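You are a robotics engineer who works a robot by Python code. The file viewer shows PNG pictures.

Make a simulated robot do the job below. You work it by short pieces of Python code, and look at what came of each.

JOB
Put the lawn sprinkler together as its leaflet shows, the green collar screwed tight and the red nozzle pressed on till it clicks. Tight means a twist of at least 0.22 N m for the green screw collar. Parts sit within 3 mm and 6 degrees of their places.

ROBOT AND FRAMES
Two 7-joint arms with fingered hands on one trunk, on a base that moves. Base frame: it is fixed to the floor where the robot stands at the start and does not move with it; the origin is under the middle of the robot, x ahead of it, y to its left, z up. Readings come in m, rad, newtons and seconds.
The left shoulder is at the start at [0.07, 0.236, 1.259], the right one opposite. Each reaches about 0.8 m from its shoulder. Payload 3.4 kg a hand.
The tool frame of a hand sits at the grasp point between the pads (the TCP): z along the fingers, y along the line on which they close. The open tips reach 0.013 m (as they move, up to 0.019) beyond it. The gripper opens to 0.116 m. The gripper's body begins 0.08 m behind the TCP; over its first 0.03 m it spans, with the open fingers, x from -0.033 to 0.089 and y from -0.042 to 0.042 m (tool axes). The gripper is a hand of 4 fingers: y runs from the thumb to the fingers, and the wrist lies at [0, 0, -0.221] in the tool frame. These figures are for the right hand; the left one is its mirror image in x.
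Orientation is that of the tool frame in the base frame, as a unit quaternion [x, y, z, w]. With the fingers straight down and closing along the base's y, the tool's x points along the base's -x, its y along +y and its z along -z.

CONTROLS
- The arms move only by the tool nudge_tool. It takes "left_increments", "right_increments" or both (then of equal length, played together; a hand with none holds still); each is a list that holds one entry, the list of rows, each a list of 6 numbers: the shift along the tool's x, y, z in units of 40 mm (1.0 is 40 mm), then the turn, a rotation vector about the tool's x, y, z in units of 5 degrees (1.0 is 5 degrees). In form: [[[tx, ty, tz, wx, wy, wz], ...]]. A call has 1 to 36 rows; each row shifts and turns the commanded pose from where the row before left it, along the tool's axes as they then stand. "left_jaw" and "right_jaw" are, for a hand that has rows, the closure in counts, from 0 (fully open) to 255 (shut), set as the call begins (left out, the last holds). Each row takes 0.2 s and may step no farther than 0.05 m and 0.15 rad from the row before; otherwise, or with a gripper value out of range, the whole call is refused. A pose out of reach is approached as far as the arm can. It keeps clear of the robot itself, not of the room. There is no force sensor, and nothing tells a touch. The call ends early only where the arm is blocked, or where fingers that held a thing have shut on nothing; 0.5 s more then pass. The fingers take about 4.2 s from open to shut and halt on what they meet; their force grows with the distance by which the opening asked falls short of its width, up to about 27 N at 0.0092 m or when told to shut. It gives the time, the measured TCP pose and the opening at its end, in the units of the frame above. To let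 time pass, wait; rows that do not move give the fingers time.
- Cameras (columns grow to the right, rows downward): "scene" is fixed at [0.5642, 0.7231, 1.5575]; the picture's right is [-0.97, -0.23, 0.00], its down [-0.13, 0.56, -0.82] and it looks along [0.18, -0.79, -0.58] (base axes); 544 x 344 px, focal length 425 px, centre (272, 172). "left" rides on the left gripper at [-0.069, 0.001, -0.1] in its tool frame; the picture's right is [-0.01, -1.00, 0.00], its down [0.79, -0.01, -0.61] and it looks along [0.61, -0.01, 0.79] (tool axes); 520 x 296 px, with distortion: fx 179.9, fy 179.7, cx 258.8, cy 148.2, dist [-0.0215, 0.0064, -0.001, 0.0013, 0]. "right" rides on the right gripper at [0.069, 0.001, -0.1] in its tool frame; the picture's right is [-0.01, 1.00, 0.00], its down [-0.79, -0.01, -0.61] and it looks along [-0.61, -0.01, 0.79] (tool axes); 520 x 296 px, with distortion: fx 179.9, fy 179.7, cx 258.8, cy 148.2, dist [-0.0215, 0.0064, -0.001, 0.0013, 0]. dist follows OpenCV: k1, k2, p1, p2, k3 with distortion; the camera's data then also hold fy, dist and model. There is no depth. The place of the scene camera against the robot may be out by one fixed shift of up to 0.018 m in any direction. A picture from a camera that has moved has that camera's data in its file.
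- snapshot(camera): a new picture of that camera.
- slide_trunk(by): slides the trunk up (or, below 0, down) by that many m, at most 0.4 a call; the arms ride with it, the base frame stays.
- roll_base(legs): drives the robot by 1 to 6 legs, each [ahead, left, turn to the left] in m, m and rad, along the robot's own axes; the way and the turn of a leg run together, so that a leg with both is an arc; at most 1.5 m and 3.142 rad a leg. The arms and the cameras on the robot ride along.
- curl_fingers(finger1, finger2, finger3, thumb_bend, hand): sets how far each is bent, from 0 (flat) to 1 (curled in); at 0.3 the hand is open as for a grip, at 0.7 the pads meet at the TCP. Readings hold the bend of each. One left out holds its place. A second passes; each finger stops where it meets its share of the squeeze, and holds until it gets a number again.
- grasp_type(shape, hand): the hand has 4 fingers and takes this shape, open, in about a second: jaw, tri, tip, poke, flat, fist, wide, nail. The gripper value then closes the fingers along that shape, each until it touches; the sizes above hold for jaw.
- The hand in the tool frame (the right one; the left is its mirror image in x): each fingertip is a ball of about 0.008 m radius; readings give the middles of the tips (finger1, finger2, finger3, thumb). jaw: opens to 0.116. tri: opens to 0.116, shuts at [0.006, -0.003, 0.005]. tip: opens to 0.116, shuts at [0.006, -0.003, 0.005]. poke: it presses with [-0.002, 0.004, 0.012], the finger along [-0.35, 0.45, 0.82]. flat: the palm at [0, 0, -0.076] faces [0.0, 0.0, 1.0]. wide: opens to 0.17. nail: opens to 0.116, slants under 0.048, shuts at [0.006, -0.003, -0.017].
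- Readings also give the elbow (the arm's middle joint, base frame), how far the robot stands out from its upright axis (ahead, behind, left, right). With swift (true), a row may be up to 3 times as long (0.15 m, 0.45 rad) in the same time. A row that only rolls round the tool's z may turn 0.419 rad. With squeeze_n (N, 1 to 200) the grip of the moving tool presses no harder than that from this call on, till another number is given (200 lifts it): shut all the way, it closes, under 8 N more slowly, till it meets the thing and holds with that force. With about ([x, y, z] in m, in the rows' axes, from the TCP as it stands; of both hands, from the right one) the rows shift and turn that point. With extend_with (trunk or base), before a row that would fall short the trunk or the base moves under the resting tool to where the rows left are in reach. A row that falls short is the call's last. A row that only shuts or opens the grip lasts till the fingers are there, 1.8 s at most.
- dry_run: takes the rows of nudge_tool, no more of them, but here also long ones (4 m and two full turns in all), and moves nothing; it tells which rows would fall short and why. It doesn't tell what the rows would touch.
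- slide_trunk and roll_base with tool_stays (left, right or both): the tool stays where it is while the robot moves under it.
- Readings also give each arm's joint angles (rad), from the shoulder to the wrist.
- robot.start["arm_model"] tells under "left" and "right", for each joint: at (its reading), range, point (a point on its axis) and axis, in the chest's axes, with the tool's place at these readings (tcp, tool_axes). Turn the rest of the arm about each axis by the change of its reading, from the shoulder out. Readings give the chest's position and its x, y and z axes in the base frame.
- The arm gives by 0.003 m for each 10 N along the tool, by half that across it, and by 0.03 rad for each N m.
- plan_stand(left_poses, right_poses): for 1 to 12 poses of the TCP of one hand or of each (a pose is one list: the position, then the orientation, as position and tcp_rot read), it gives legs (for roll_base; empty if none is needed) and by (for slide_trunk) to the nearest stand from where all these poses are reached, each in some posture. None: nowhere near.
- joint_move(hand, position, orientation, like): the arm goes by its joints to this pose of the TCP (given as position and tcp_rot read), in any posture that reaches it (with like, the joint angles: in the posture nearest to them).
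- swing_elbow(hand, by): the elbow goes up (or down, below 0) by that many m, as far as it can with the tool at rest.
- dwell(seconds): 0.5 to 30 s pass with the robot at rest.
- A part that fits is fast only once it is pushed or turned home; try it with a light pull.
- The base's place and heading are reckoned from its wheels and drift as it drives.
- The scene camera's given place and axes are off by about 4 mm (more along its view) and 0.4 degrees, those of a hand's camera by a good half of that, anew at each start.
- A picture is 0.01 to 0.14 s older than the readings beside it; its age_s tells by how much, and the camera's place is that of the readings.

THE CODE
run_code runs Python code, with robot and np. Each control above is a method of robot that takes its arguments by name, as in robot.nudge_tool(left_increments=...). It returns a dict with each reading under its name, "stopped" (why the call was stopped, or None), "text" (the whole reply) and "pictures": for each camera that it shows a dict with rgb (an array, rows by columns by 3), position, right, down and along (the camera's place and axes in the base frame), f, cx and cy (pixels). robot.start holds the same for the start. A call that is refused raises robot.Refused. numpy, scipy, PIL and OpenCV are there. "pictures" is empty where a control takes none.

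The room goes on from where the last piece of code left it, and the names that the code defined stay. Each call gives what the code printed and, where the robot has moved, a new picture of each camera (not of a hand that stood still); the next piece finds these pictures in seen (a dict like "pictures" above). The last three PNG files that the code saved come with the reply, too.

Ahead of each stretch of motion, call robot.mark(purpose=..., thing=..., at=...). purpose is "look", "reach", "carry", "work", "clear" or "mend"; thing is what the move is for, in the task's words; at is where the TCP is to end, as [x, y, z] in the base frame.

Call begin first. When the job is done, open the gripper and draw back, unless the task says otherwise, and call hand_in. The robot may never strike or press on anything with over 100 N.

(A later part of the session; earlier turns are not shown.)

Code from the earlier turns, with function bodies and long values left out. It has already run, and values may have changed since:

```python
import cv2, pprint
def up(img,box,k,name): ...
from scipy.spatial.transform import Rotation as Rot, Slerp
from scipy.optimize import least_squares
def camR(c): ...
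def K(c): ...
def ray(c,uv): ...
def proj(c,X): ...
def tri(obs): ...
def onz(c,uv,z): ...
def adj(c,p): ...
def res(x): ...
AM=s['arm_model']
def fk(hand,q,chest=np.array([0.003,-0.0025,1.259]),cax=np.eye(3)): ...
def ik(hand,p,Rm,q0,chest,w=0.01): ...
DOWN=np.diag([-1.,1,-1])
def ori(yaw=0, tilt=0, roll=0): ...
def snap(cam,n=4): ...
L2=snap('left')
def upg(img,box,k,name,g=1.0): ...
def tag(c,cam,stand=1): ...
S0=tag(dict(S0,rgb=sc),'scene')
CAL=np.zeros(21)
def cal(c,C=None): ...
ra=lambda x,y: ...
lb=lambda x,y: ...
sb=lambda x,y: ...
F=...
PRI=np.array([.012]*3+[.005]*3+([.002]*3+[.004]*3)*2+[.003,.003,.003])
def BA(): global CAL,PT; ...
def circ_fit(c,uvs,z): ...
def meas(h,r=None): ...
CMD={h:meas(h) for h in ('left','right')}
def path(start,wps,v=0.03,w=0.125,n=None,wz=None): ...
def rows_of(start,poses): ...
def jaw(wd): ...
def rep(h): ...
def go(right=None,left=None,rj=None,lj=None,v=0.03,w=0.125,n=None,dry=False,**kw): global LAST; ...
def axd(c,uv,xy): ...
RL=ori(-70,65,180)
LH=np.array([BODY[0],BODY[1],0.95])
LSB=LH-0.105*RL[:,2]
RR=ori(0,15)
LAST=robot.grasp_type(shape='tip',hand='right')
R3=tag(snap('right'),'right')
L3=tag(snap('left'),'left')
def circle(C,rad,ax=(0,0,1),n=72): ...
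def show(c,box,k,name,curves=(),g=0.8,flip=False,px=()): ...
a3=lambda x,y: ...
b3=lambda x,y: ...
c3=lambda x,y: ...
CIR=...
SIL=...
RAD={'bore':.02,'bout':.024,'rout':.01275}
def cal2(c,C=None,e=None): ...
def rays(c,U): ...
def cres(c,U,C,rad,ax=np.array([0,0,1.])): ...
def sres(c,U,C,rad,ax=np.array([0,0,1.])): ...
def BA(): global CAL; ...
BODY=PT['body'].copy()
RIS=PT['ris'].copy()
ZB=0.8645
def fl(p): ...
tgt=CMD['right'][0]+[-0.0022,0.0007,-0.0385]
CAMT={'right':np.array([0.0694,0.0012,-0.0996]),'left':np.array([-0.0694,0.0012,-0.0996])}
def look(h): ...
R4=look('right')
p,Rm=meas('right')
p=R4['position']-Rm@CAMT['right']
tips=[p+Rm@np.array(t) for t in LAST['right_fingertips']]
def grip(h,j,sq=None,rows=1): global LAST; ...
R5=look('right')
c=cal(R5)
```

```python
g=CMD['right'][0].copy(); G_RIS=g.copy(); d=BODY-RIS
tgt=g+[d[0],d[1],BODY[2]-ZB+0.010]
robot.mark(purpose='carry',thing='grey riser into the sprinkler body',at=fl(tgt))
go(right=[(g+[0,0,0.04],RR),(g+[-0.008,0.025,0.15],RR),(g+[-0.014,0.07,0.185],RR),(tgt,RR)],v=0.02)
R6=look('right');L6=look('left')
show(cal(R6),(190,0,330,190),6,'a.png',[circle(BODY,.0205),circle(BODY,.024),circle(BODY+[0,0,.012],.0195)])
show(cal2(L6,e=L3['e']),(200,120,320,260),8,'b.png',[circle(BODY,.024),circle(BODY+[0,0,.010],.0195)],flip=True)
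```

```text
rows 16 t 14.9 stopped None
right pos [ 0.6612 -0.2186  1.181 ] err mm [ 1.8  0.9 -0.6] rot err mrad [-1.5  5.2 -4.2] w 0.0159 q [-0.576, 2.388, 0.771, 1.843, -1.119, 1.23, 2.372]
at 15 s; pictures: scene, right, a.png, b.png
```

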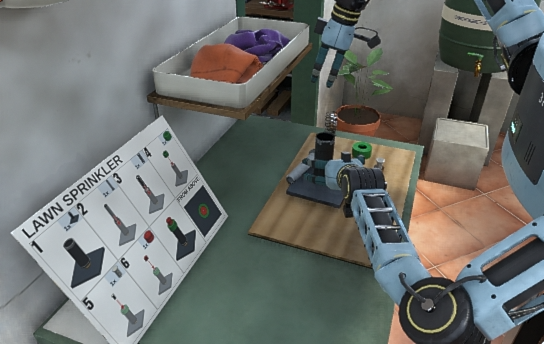

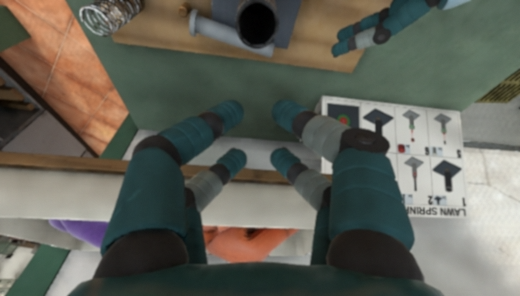

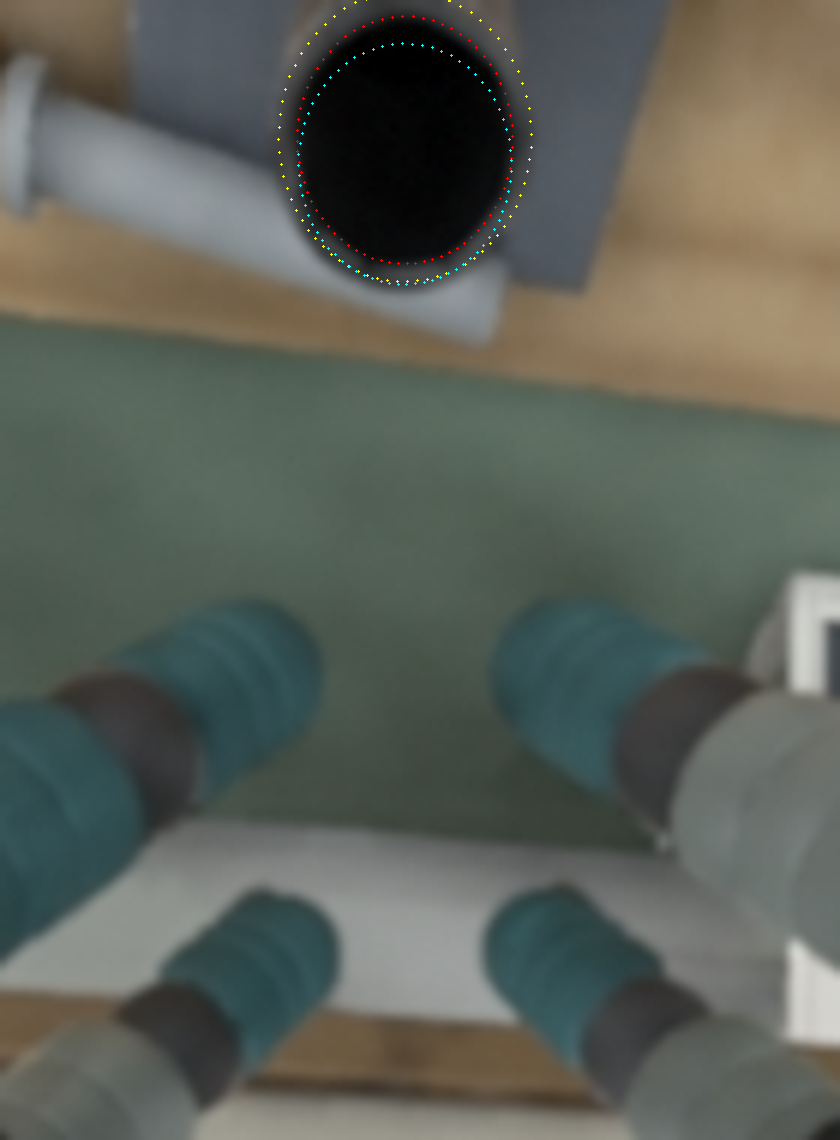

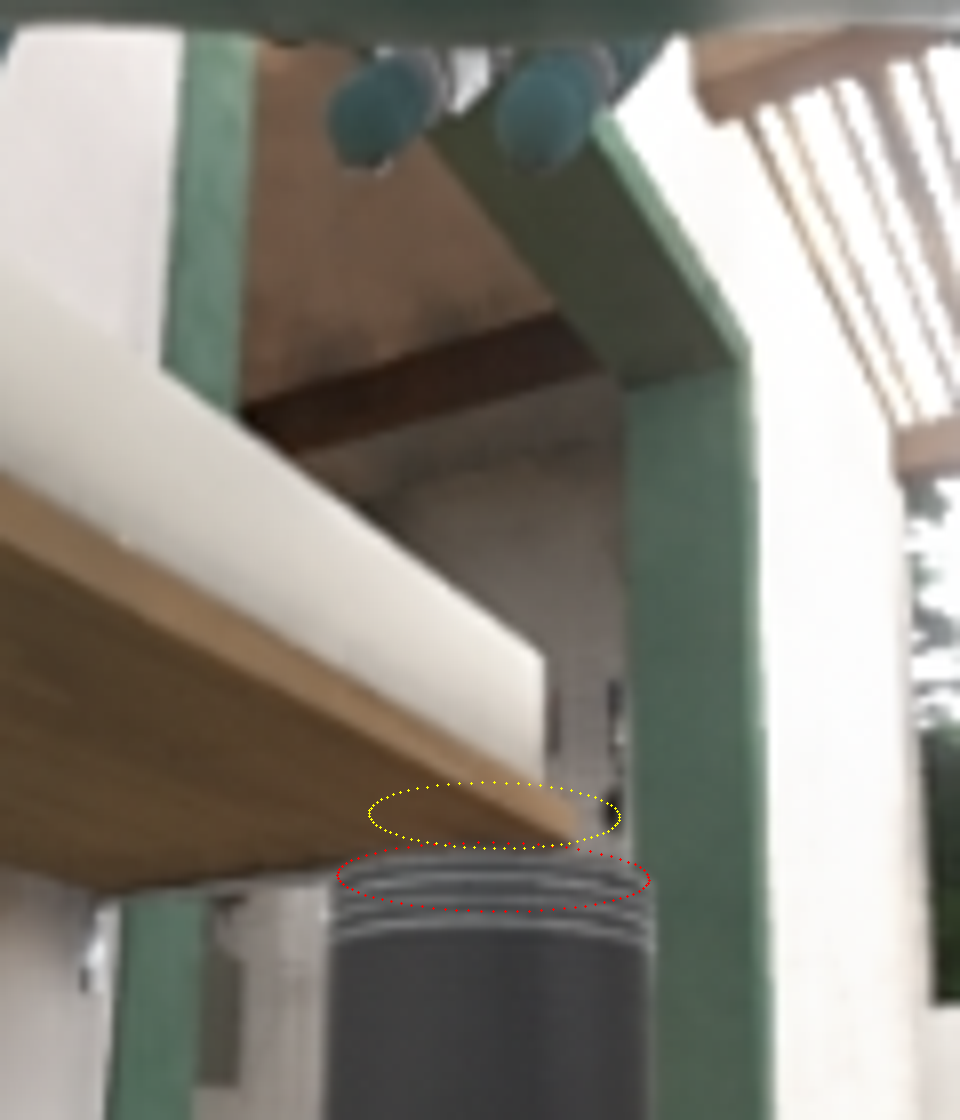

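```python
print(LAST['text'])
S3=tag(snap('scene'),'scene')
show(cal(R6),(70,0,370,90),5,'a.png',[circle([RIS[0],RIS[1],ZB+z],.008,n=24) for z in (0,.04,.08)])
show(cal2(L6,e=L3['e']),(150,0,400,110),6,'b.png',flip=True)
show(S3,(270,100,400,220),8,'c.png')
```

```text
clock: 14.9
left_position: [0.6113, -0.1269, 0.9945]
left_tcp_rot: [0.691, -0.484, 0.438, 0.309]
left_width: 0.1161
left_shape: jaw
left_bend: [0.3, 0.3, 0.3, 0.3]
left_fingertips: [[-0.0198, 0.0661, 0.0052], [0.019, 0.0656, 0.0055], [0.0191, -0.0655, 0.0048], [-0.0191, -0.0656, 0.0054]]
left_joint angles: [0.831, 0.496, -1.312, 1.845, -2.26, 0.48, 1.618]
left_elbow: [0.4223, 0.3392, 1.0949]
right_position: [0.6612, -0.2186, 1.181]
right_tcp_rot: [0.002, 0.992, -0.001, 0.128]
right_width: 0.0159
right_shape: tip
right_bend: [0.64, 0.64, 0.64, 0.65]
right_fingertips: [[0.019, 0.0162, 0.0054], [-0.0193, 0.0149, 0.0051], [-0.0189, -0.016, 0.0046], [0.0192, -0.0165, 0.0048]]
right_joint angles: [-0.576, 2.388, 0.771, 1.843, -1.119, 1.23, 2.372]
right_elbow: [0.3633, -0.4098, 1.4266]
right joints allow a turn about the tool's z of: [0.698, -5.411]
trunk travel left (down, up): [-0.766, 0.174]
robot x, y, heading: [0.1554, 0.0058, 0.003]
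stands out: [0.53, 0.263, 0.405, 0.487]
chest position: [0.164, 0.0006, 1.2587]
chest axes: [[1.0, 0.0009, -0.0027], [-0.0009, 1.0, 0.0006], [0.0027, -0.0006, 1.0]]
at 15 s; pictures: a.png, b.png, c.png
```

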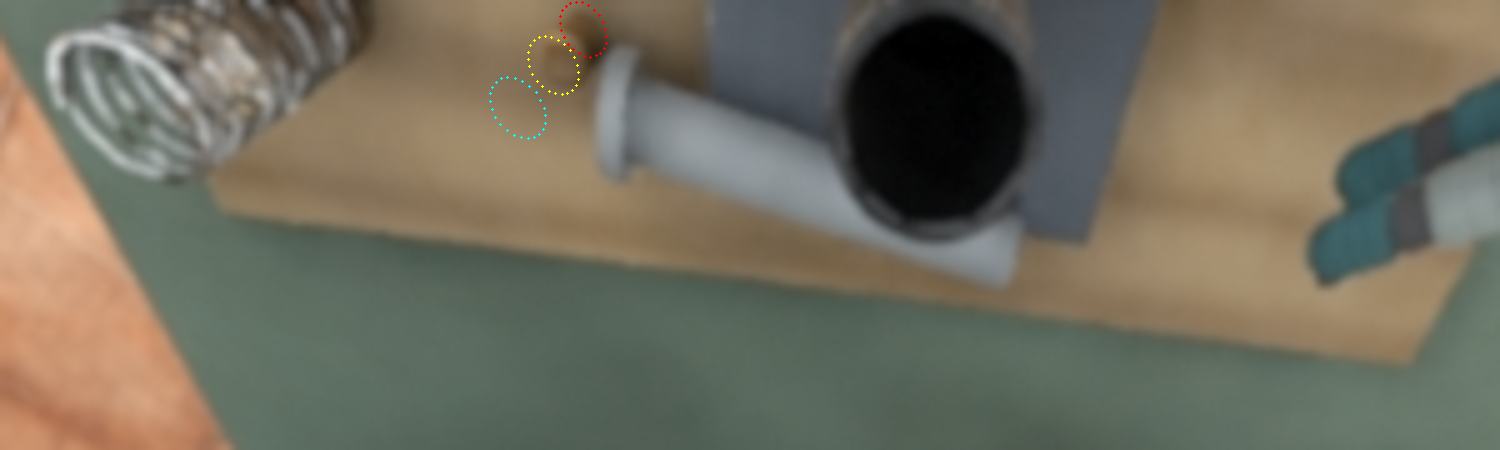

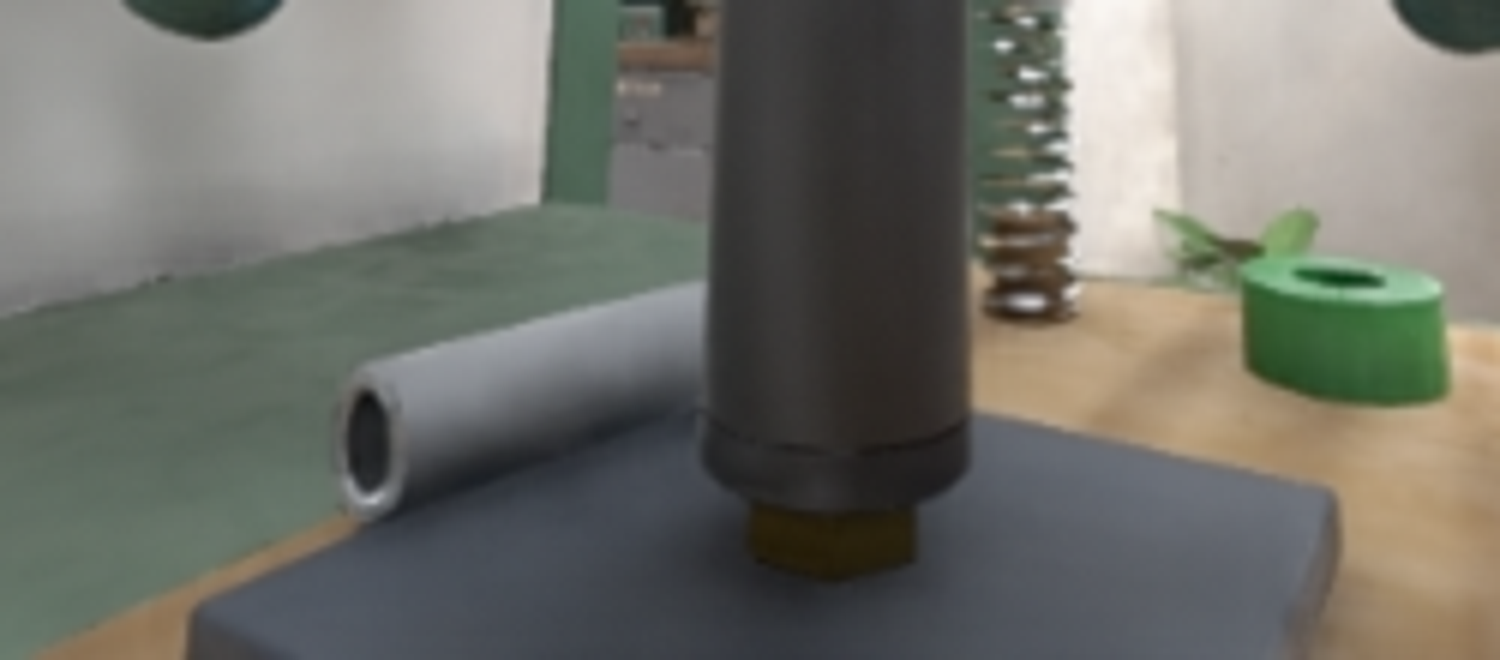

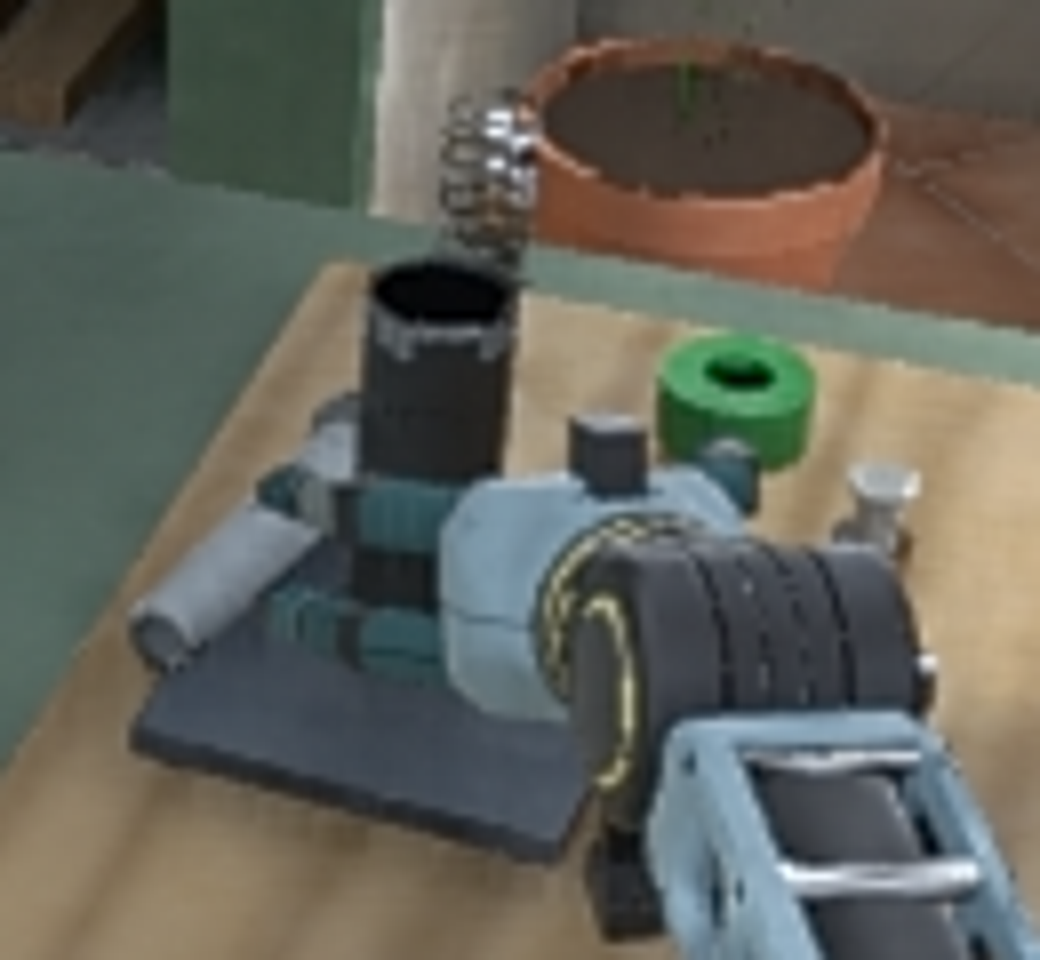

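```python
a6=lambda x,y:(70+x/5,y/5); b6=lambda x,y:(400-x/6,110-y/6); c6=lambda x,y:(270+x/8,100+y/8)
cR=cal(R6);cL=cal2(L6,e=L3['e']);cS=cal(S3)
T,e=tri([(cL,b6(367,441)),(cS,c6(160,640)),(cR,a6(1011,247))]);print(T,e)
def uvec(a,b): return np.array([np.cos(a)*np.cos(b),np.sin(a)*np.cos(b),np.sin(b)])
def f(x):
    T=x[:3];u=uvec(x[3],x[4])
    return np.concatenate([proj(cL,T)[0]-b6(367,441),proj(cS,T)[0]-c6(160,640),
      sres(cR,[a6(*p) for p in [(660,84),(820,137),(660,177),(850,236),(980,281)]],T,x[5],u),sres(cL,[b6(450,342),b6(690,283)],T,x[5],u),
      0.5*(proj(cR,T-0.149*u)[0]-a6(619,114)),0.5*(proj(cR,T)[0]-a6(1011,247))])
so=least_squares(f,[*T,1.25,0,.013],x_scale=[.01]*3+[.1,.1,.01]);print(so.x,so.fun)
T=so.x[:3];U=uvec(*so.x[3:5]);print('flange',T-.151*U,'body along',(BODY-T)[:2]@U[:2],'perp',np.cross(U,BODY-T)[2])
cur=[circle(T,.013,U),circle(T-.151*U,.0195,U),circle(T-.146*U,.0195,U)]
show(cR,(150,0,320,70),8,'a.png',cur); show(cL,(230,0,380,90),8,'b.png',cur,flip=True)
# shelf: lower front edge
X,e=tri([(cL,(320-580/8,260-838/8)),(cS,(130+910/5,243/5))]);print('shelf far lower corner',X,e)
print([onz(cL,u,X[2]) for u in [(320-0/8,260-545/8),(491,285)]])
print([onz(cR,u,X[2]) for u in [(190+0/6,993/6),(190+420/6,1015/6),(190+830/6,1040/6),(0,152)]])
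```

```text
[ 0.7273 -0.1933  0.894 ] [0.0003 0.0004 0.0002]
[ 0.7275 -0.1935  0.8935  1.2505  0.0146  0.0139] [-0.0677 -0.1671 -0.0602  0.2232 -0.1474  0.2582  0.2247 -0.2187  0.2957 -0.3542  0.1002 -0.1619  0.2341 -0.0741  0.0799]
flange [ 0.68   -0.3368  0.8913] body along -0.0514951766546377 perp 0.07132221400901849
shelf far lower corner [ 0.7368 -0.5788  1.1262] [0.0001 0.0001]
[array([ 0.7883, -0.2712,  1.1262]), array([ 0.8111, -0.0655,  1.1262])]
[array([ 0.7801, -0.3171,  1.1262]), array([ 0.7916, -0.2192,  1.1262]), array([ 0.8058, -0.117 ,  1.1262]), array([ 0.7448, -0.5516,  1.1262])]
at 15 s; pictures: a.png, b.png
```

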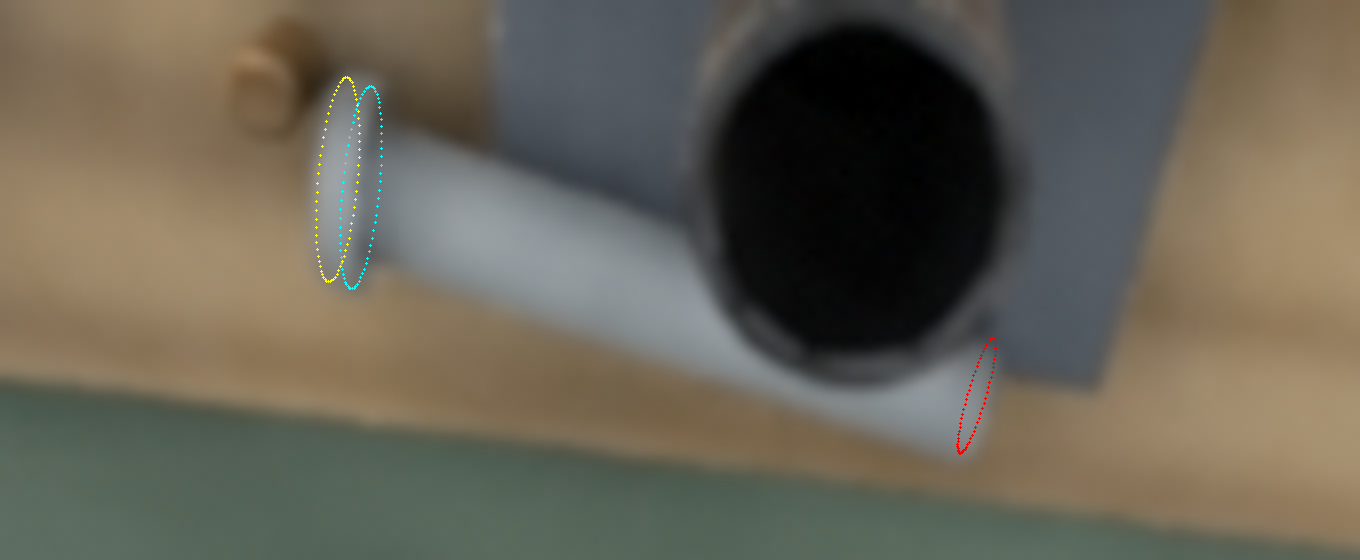

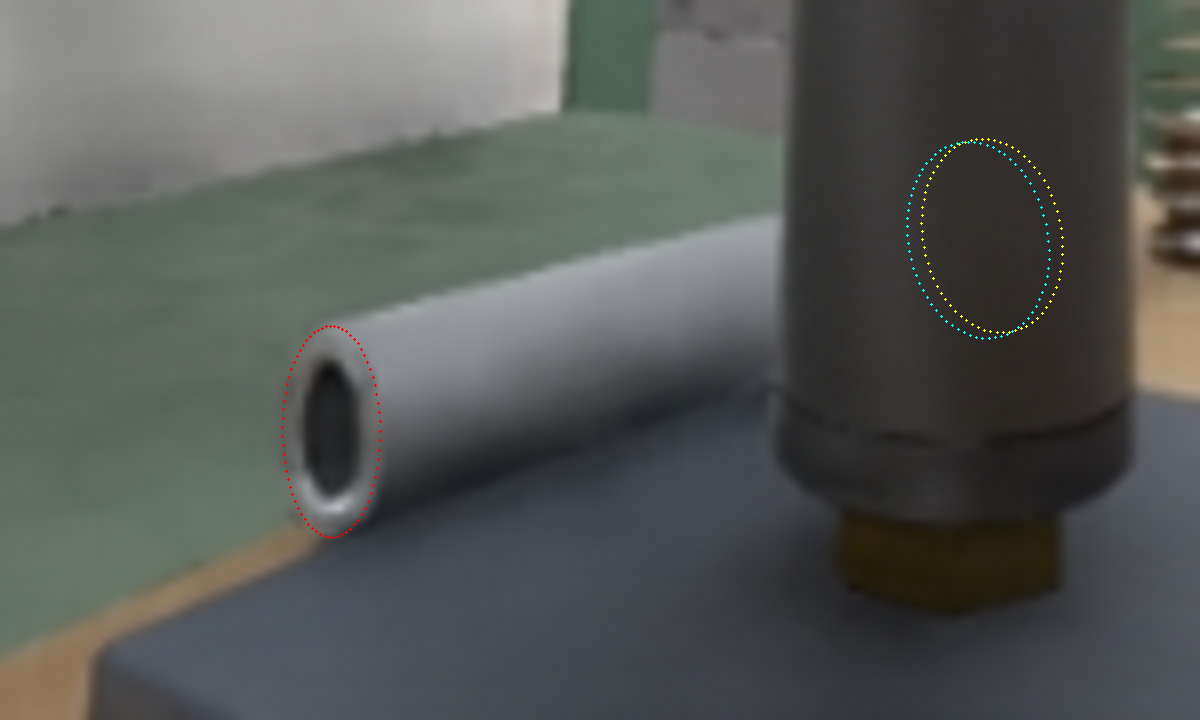

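```python
CMD['right']=(CMD['right'][0]+[0.0014,-0.0002,-0.0004],Rot.from_rotvec([0,0.0045,-0.004]).as_matrix()@CMD['right'][1])
CMD['left']=(CMD['left'][0]+[0.0004,0.0015,0.0],Rot.from_rotvec([0.0005,0.004,-0.004]).as_matrix()@CMD['left'][1])
YA=np.degrees(1.2505); RG=ori(YA,0); Uh=uvec(1.2505,0); print(RG)
tgt=T-0.110*Uh; tgt[2]=0.8965
robot.mark(purpose='mend',thing='fallen grey riser',at=fl(tgt))
wp=[(tgt-0.012*Uh+[0,0,0.15],RG),(tgt-0.008*Uh+[0,0,0.05],RG),(tgt,RG)]
d=robot.dry_run(right_increments=rows_of(CMD['right'],path(CMD['right'],wp,0.025)));print(d['text'])
assert d['text'].startswith('every row')
go(right=wp,v=0.025,rj=jaw(0.038))
R7=look('right'); c=cal(R7)
def tcp_est(h,c):
    p,Rm=meas(h,c['r']); return 0.5*(p+c['position']-Rm@CAMT[h]),Rm
print(tcp_est('right',R7)[0])
p,Rm=tcp_est('right',R7); tips=[p+Rm@np.array(t) for t in LAST['right_fingertips']]
show(c,(170,20,350,220),6,'a.png',[circle(T,.013,U),circle(T-.151*U,.0195,U),circle(T-.151*U,.009,U)]+[circle(t,.008,t-c['position']) for t in tips])
```

```text
[[-0.3148 -0.9491  0.    ]
 [-0.9491  0.3148  0.    ]
 [ 0.      0.     -1.    ]]
right hand would fall short: row 18, 19 (row 18: joint 1, 2 at its end (1 is at the shoulder); short by 0.017 m and 0.0 rad; another posture of the arm reaches the last pose; with extend_with the robot looks for a place from which the rows are in reach)
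right fingertips at the last pose, as now bent (base frame): [[0.673, -0.311, 0.892], [0.685, -0.275, 0.892], [0.715, -0.285, 0.893], [0.703, -0.321, 0.892]]
Traceback (most recent call last):
  File "code18", line 9, in <module>
    assert d['text'].startswith('every row')
           ~~~~~~~~~~~~~~~~~~~~^^^^^^^^^^^^^
AssertionError
at 15 s; pictures: scene
```

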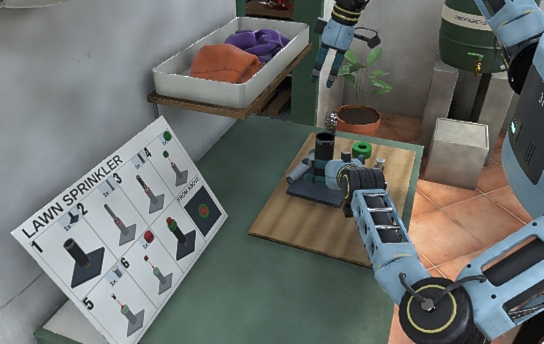

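```python
def ikm(hand,p,Rm,q0,chest):
    rg=np.array(AM[hand]['range']); q0=np.clip(q0,rg[:,0]+0.02,rg[:,1]-0.02)
    def f(q):
        a,b,_=fk(hand,q,chest); m=np.minimum(q-rg[:,0],rg[:,1]-q)
        return np.concatenate([(a-p)*30,3*Rot.from_matrix(b@Rm.T).as_rotvec(),0.01*(q-q0),0.1*np.maximum(0.45-m,0)])
    so=least_squares(f,q0,bounds=(rg[:,0],rg[:,1])); return so.x,np.linalg.norm(so.fun[:6])/30
TG=tgt.copy()
for dz in (-0.12,-0.16):
    ch=np.array([0.164,0.0005,1.2586+dz]); q=np.array(LAST['right_joint angles'])
    for n,p,Rm in [('lying',TG,RG),('up',(0.66,-0.30,1.09),ori(55,45)),('hor',(0.644,-0.22,1.08),ori(40,90)),('hor20',(0.644,-0.22,1.08),ori(20,90)),('spr',(0.65,-0.437,0.97),DOWN),('hi',(0.644,-0.22,1.18),DOWN),('body',(0.644,-0.22,1.02),DOWN),('col',(0.546,-0.414,0.885),DOWN),('fil',(0.51,-0.334,0.9),DOWN),('noz',(0.509,-0.236,0.88),DOWN)]:
        q,e=ikm('right',np.array(p),Rm,q,ch); print(dz,n,q.round(2),round(e,4))
    for p,Rm in ((LSB,RL),(LH,RL),((.644,-.22,1.14),ori(-70,90,180))):
        q,e=ikm('left',np.array(p),Rm,np.array(LAST['left_joint angles']),ch); print('  L',q.round(2),round(e,4),fk('left',q,ch)[2][3])
ch=np.array([0.164,0.0005,1.2586]);q0=np.array(LAST['right_joint angles'])
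print(ikm('right',TG+[0,0,.17],RG,q0,ch))
q1,e=ikm('right',TG+[-.01,-.02,.19],RG,np.array([1.2,1.0,-1.1,1.5,-1.7,1.7,0.9]),ch);print(q1)
for t in np.linspace(0,1,9): a,b,pts=fk('right',q0+(q1-q0)*t,ch);print(a,b[:,2],pts[5])
```

```text
-0.12 lying [-1.02  2.43  0.66  1.47 -1.06  1.13  0.77] 0.0001
-0.12 up [-0.66  1.71  0.92  1.8  -0.94  1.15  0.9 ] 0.0
-0.12 hor [-0.58  1.16  0.49  2.33 -1.03  0.23  0.71] 0.0
-0.12 hor20 [-0.73  1.28  0.49  2.51 -0.32 -0.36 -0.02] 0.0071
-0.12 spr [-0.73  2.1   0.56  1.46  1.99 -1.39 -1.4 ] 0.0
-0.12 hi [-0.7   2.52  1.08  1.34  2.22 -1.81 -0.95] 0.0001
-0.12 body [-0.85  2.38  0.94  1.7   2.07 -1.43 -0.83] 0.0
-0.12 col [-0.71  1.56  0.61  1.99  1.52 -1.49 -1.16] 0.0
-0.12 fil [-0.69  1.57  0.63  2.27  1.53 -1.52 -0.87] 0.0
-0.12 noz [-0.72  2.13  0.51  2.34  1.69 -1.08 -0.51] 0.0
  L [ 1.02  0.48 -1.19  1.99 -2.17  0.73  1.77] 0.0 [0.454  0.3421 1.0147]
  L [ 1.02  0.15 -1.27  1.59 -2.24  0.63  1.69] 0.0 [0.4694 0.2532 1.0014]
  L [ 1.05  0.14 -1.04  1.72 -2.3   0.48  1.78] 0.0 [0.4771 0.2509 1.0156]
-0.16 lying [-0.96  2.41  0.71  1.47 -1.06  1.23  0.77] 0.0
-0.16 up [-0.61  1.77  0.95  1.73 -0.89  1.22  0.93] 0.0
-0.16 hor [-0.7   1.26  0.72  2.35 -1.05  0.21  0.89] 0.0
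-0.16 hor20 [-0.73  1.29  0.69  2.51  0.18 -0.33 -0.37] 0.0112
-0.16 spr [-0.72  2.08  0.67  1.43  1.96 -1.52 -1.4 ] 0.0
-0.16 hi [-0.76  2.57  1.27  1.18  2.14 -1.96 -0.95] 0.0002
-0.16 body [-0.83  2.39  1.02  1.64  2.09 -1.55 -0.84] 0.0
-0.16 col [-0.71  1.55  0.74  1.99  1.57 -1.61 -1.16] 0.0
-0.16 fil [-0.69  1.57  0.76  2.27  1.62 -1.63 -0.87] 0.0
-0.16 noz [-0.71  2.02  0.66  2.35  1.75 -1.27 -0.54] 0.0
  L [ 1.1   0.47 -1.14  2.01 -2.1   0.8   1.8 ] 0.0 [0.4649 0.3391 0.9937]
  L [ 1.09  0.15 -1.23  1.62 -2.2   0.7   1.73] 0.0 [0.4789 0.2524 0.9793]
  L [ 1.15  0.12 -1.02  1.71 -2.26  0.54  1.82] 0.0 [0.4879 0.2464 0.9996]
(array([-0.9489,  2.4018,  0.7205,  1.4708, -1.0601,  1.2594,  0.7737]), np.float64(4.535598043210231e-05))
[ 1.816   0.9698 -1.7644  1.4989 -1.4317  1.5912  0.8375]
[ 0.6589 -0.2177  1.1834] [ 0.2596 -0.005  -0.9657] [ 0.6014 -0.2167  1.3972]
[ 0.6567 -0.3482  1.2147] [ 0.3157 -0.0675 -0.9465] [ 0.5868 -0.3333  1.4242]
[ 0.6282 -0.4411  1.2081] [ 0.3224 -0.0374 -0.9459] [ 0.5568 -0.4329  1.4175]
[ 0.6049 -0.4833  1.1681] [ 0.3052  0.0677 -0.9499] [ 0.5373 -0.4984  1.3784]
[ 0.6029 -0.4759  1.117 ] [ 0.2628  0.2025 -0.9434] [ 0.5447 -0.5208  1.3258]
[ 0.6194 -0.433   1.0771] [ 0.1869  0.3066 -0.9333] [ 0.578  -0.501   1.2837]
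[ 0.6423 -0.3773  1.0588] [ 0.0904  0.324  -0.9417] [ 0.6223 -0.4491  1.2673]
[ 0.6635 -0.3329  1.062 ] [ 0.0142  0.2211 -0.9752] [ 0.6604 -0.3819  1.2779]
[ 0.6829 -0.3179  1.0865] [ 0.  0. -1.] [ 0.6829 -0.3179  1.3079]
at 15 s; pictures: none, as the robot has not moved
```

```python
robot.mark(purpose='mend',thing='fallen grey riser',at=fl(TG+[0,0,0.03]))
go(right=[(TG-0.012*Uh+[0,0,0.15],RG)],rj=jaw(0.038))
assert LAST['stopped'] is None and np.linalg.norm(meas('right')[0]-CMD['right'][0])<0.005
LAST=robot.slide_trunk(by=-0.12,tool_stays='left')
CMD['right']=(CMD['right'][0]+[0,0,-0.12],CMD['right'][1]); print(LAST['stopped'],LAST['chest position']); rep('right');rep('left')
R7=look('right'); L7=look('left'); c=cal(R7)
def tcp_est(h,c):
    p,Rm=meas(h,c['r']); return 0.5*(p+c['position']-Rm@CAMT[h]),Rm
p,Rm=tcp_est('right',R7); print(p); tips=[p+Rm@np.array(t) for t in LAST['right_fingertips']]
show(c,(170,0,350,200),6,'a.png',[circle(T,.013,U),circle(T-.151*U,.0195,U),circle(T-.11*U,.013,U)]+[circle(t,.008,t-c['position']) for t in tips])
```

```text
rows 13 t 18.0 stopped None
right pos [ 0.6881 -0.3093  1.0485] err mm [-1.  0.  2.] rot err mrad [-4.4 -0.7  2.1] w 0.0376 q [-0.998, 2.334, 0.773, 1.506, -1.148, 1.26, 0.796]
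None [0.1643, 0.0004, 1.1395]
right pos [ 0.6901 -0.3088  0.928 ] err mm [1.  0.5 1.5] rot err mrad [-4.4 -0.7  2.1] w 0.0376 q [-1.014, 2.323, 0.801, 1.506, -1.168, 1.276, 0.803]
left pos [ 0.6119 -0.127   0.9964] err mm [0.7 0.4 2. ] rot err mrad [ 0.7 -0.3  1.7] w 0.1161 q [1.021, 0.497, -1.176, 2.007, -2.145, 0.733, 1.756]
[ 0.6894 -0.3088  0.9282]
at 20 s; pictures: scene, right, a.png
```

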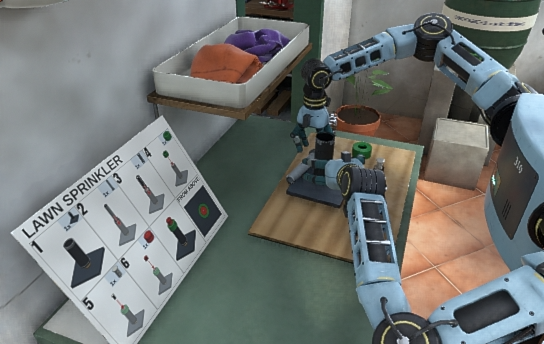

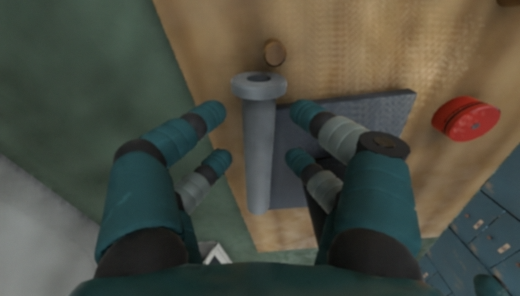

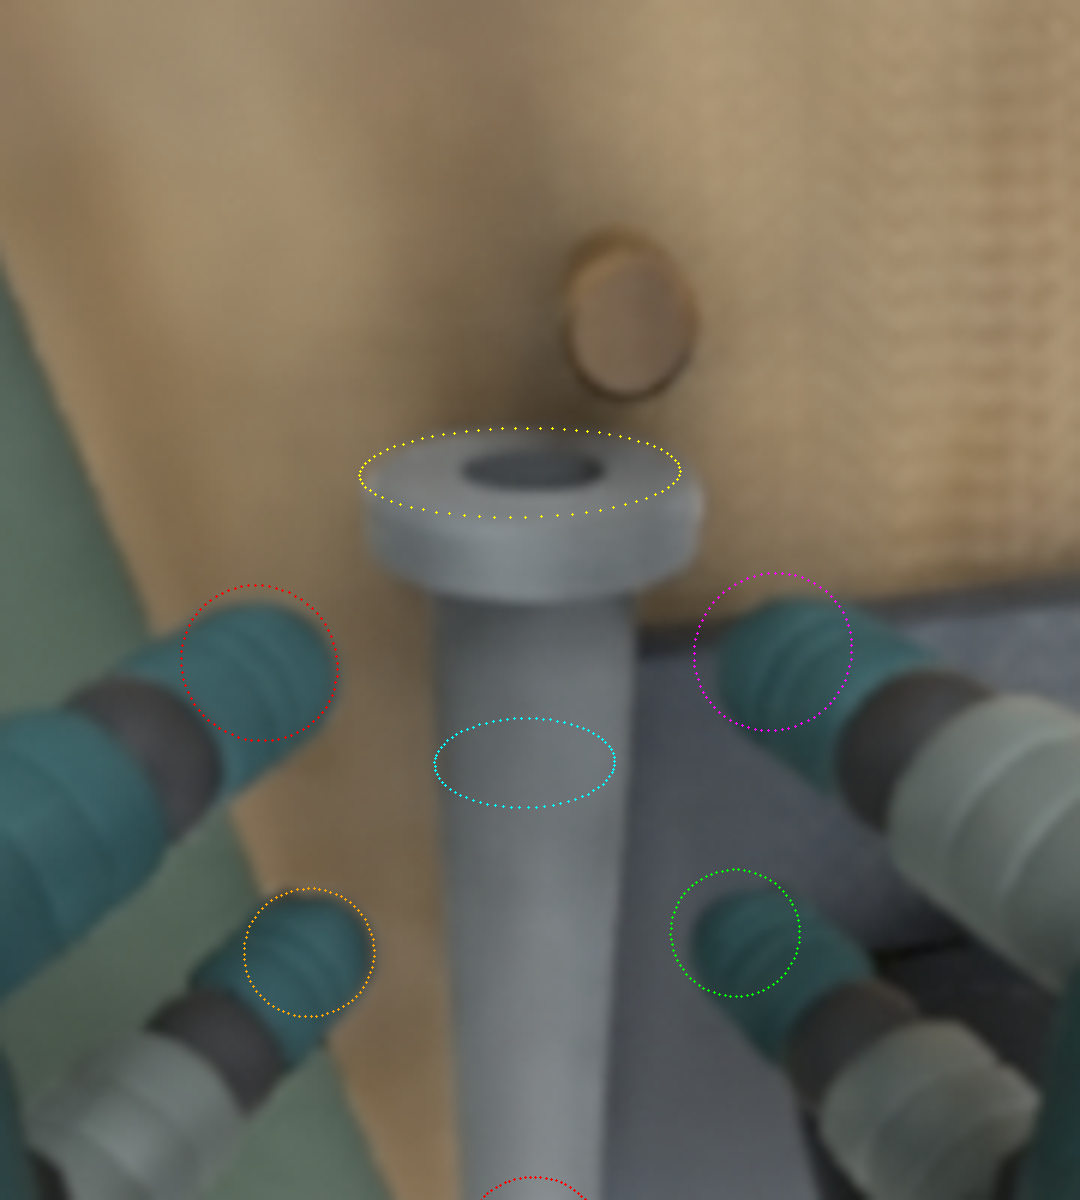

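```python
tgt=CMD['right'][0]+0.012*Uh+[0,0,-0.0322]
robot.mark(purpose='mend',thing='fallen grey riser',at=fl(tgt))
go(right=[(tgt,RG)],v=0.015)
R8=look('right')
assert LAST['stopped'] is None and np.linalg.norm(meas('right')[0]-CMD['right'][0])<0.004
grip('right',255,16)
R9=look('right');L9=look('left')
show(R8,(170,40,350,250),5,'a.png'); show(R9,(170,40,350,250),5,'b.png')
show(L9,(200,0,380,150),6,'c.png',flip=True)
```

```text
rows 5 t 22.1 stopped None
right pos [ 0.6924 -0.2967  0.8961] err mm [-0.5  1.2  1.8] rot err mrad [-4.4 -0.7  2.1] w 0.0376 q [-1.084, 2.368, 0.785, 1.492, -1.175, 1.194, 0.827]
t 23.3 None [[0.0191, 0.0196, 0.0039], [-0.0195, 0.0188, 0.0037], [-0.0192, -0.018, 0.0039], [0.0185, -0.0156, 0.0043]] [0.62, 0.63, 0.63, 0.64]
right pos [ 0.6924 -0.2968  0.8958] err mm [-0.5  1.1  1.5] rot err mrad [-4.4 -0.7  2.1] w 0.0203 q [-1.086, 2.368, 0.785, 1.492, -1.175, 1.194, 0.827]
at 23 s; pictures: scene, right, a.png, b.png, c.png
```

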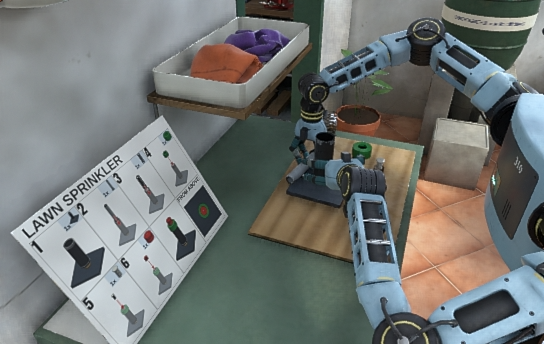

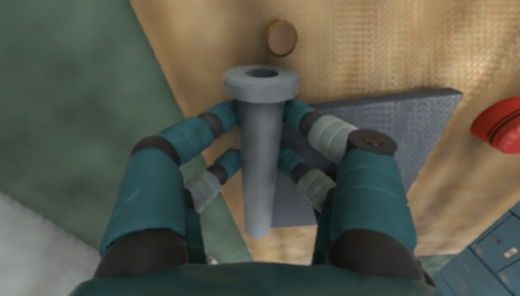

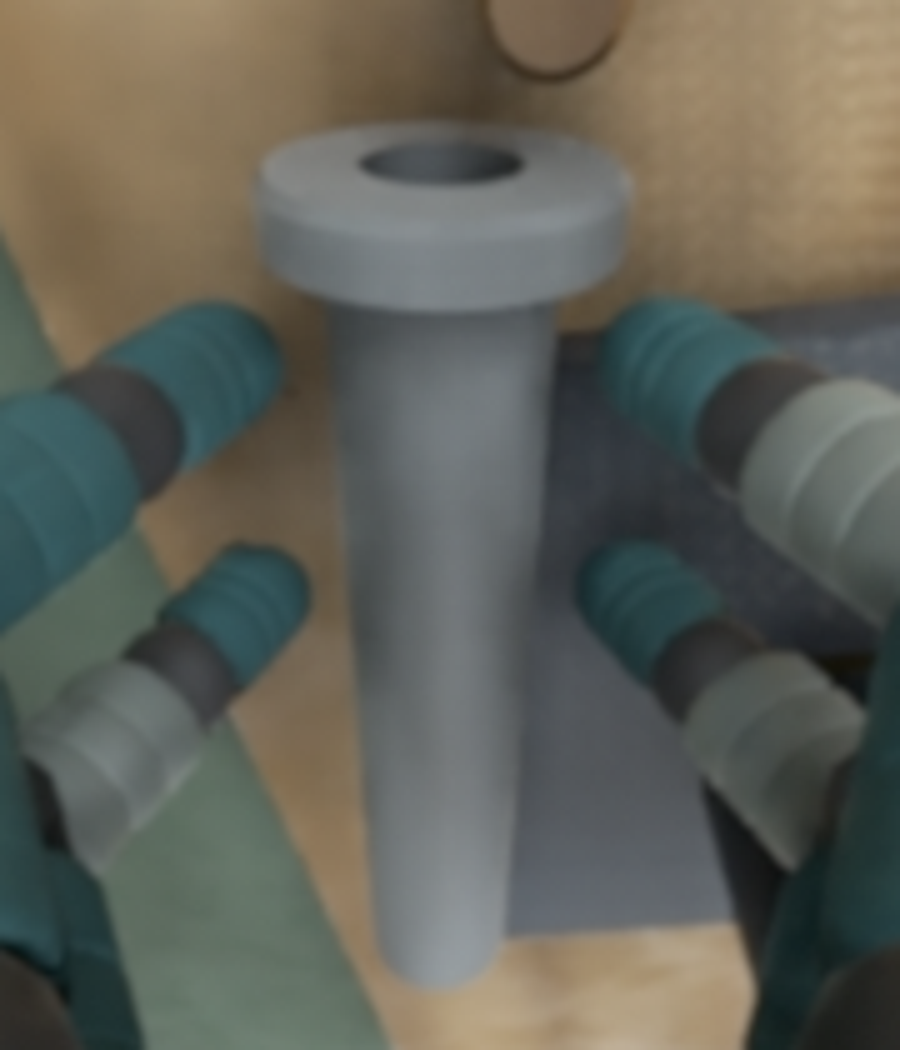

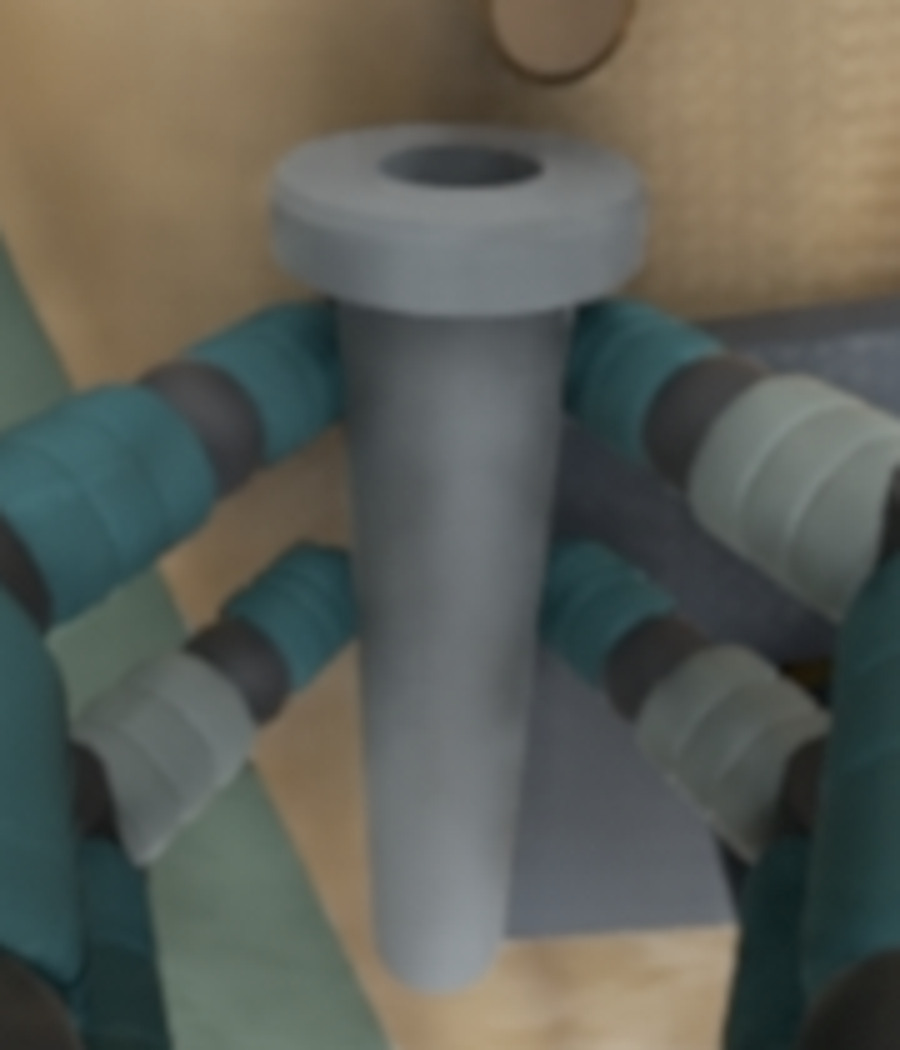

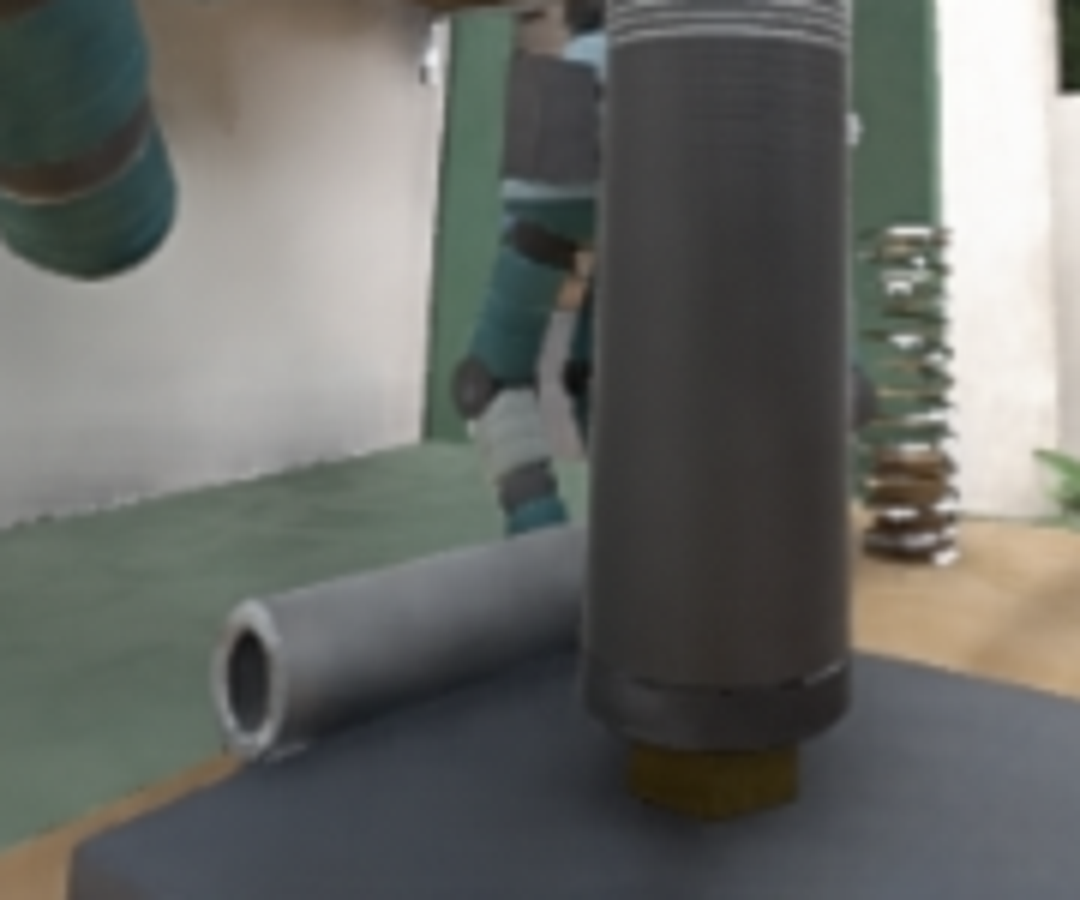

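```python
tgt=CMD['right'][0]+[0,0,0.015]
robot.mark(purpose='mend',thing='fallen grey riser',at=fl(tgt))
go(right=[(tgt,RG)],n=4); print(LAST['right_fingertips'])
R10=look('right');L10=look('left')
show(R10,(170,40,350,250),5,'b.png')
show(L10,(200,0,380,150),6,'c.png',flip=True)
```

```text
rows 4 t 24.5 stopped None
right pos [ 0.6933 -0.2977  0.9105] err mm [0.4 0.2 1.2] rot err mrad [-4.4 -0.7  2.1] w 0.0204 q [-1.052, 2.365, 0.787, 1.496, -1.161, 1.225, 0.822]
[[0.0191, 0.0196, 0.0039], [-0.0195, 0.0188, 0.0037], [-0.0192, -0.018, 0.0039], [0.0185, -0.0156, 0.0043]]
at 25 s; pictures: scene, right, b.png, c.png
```

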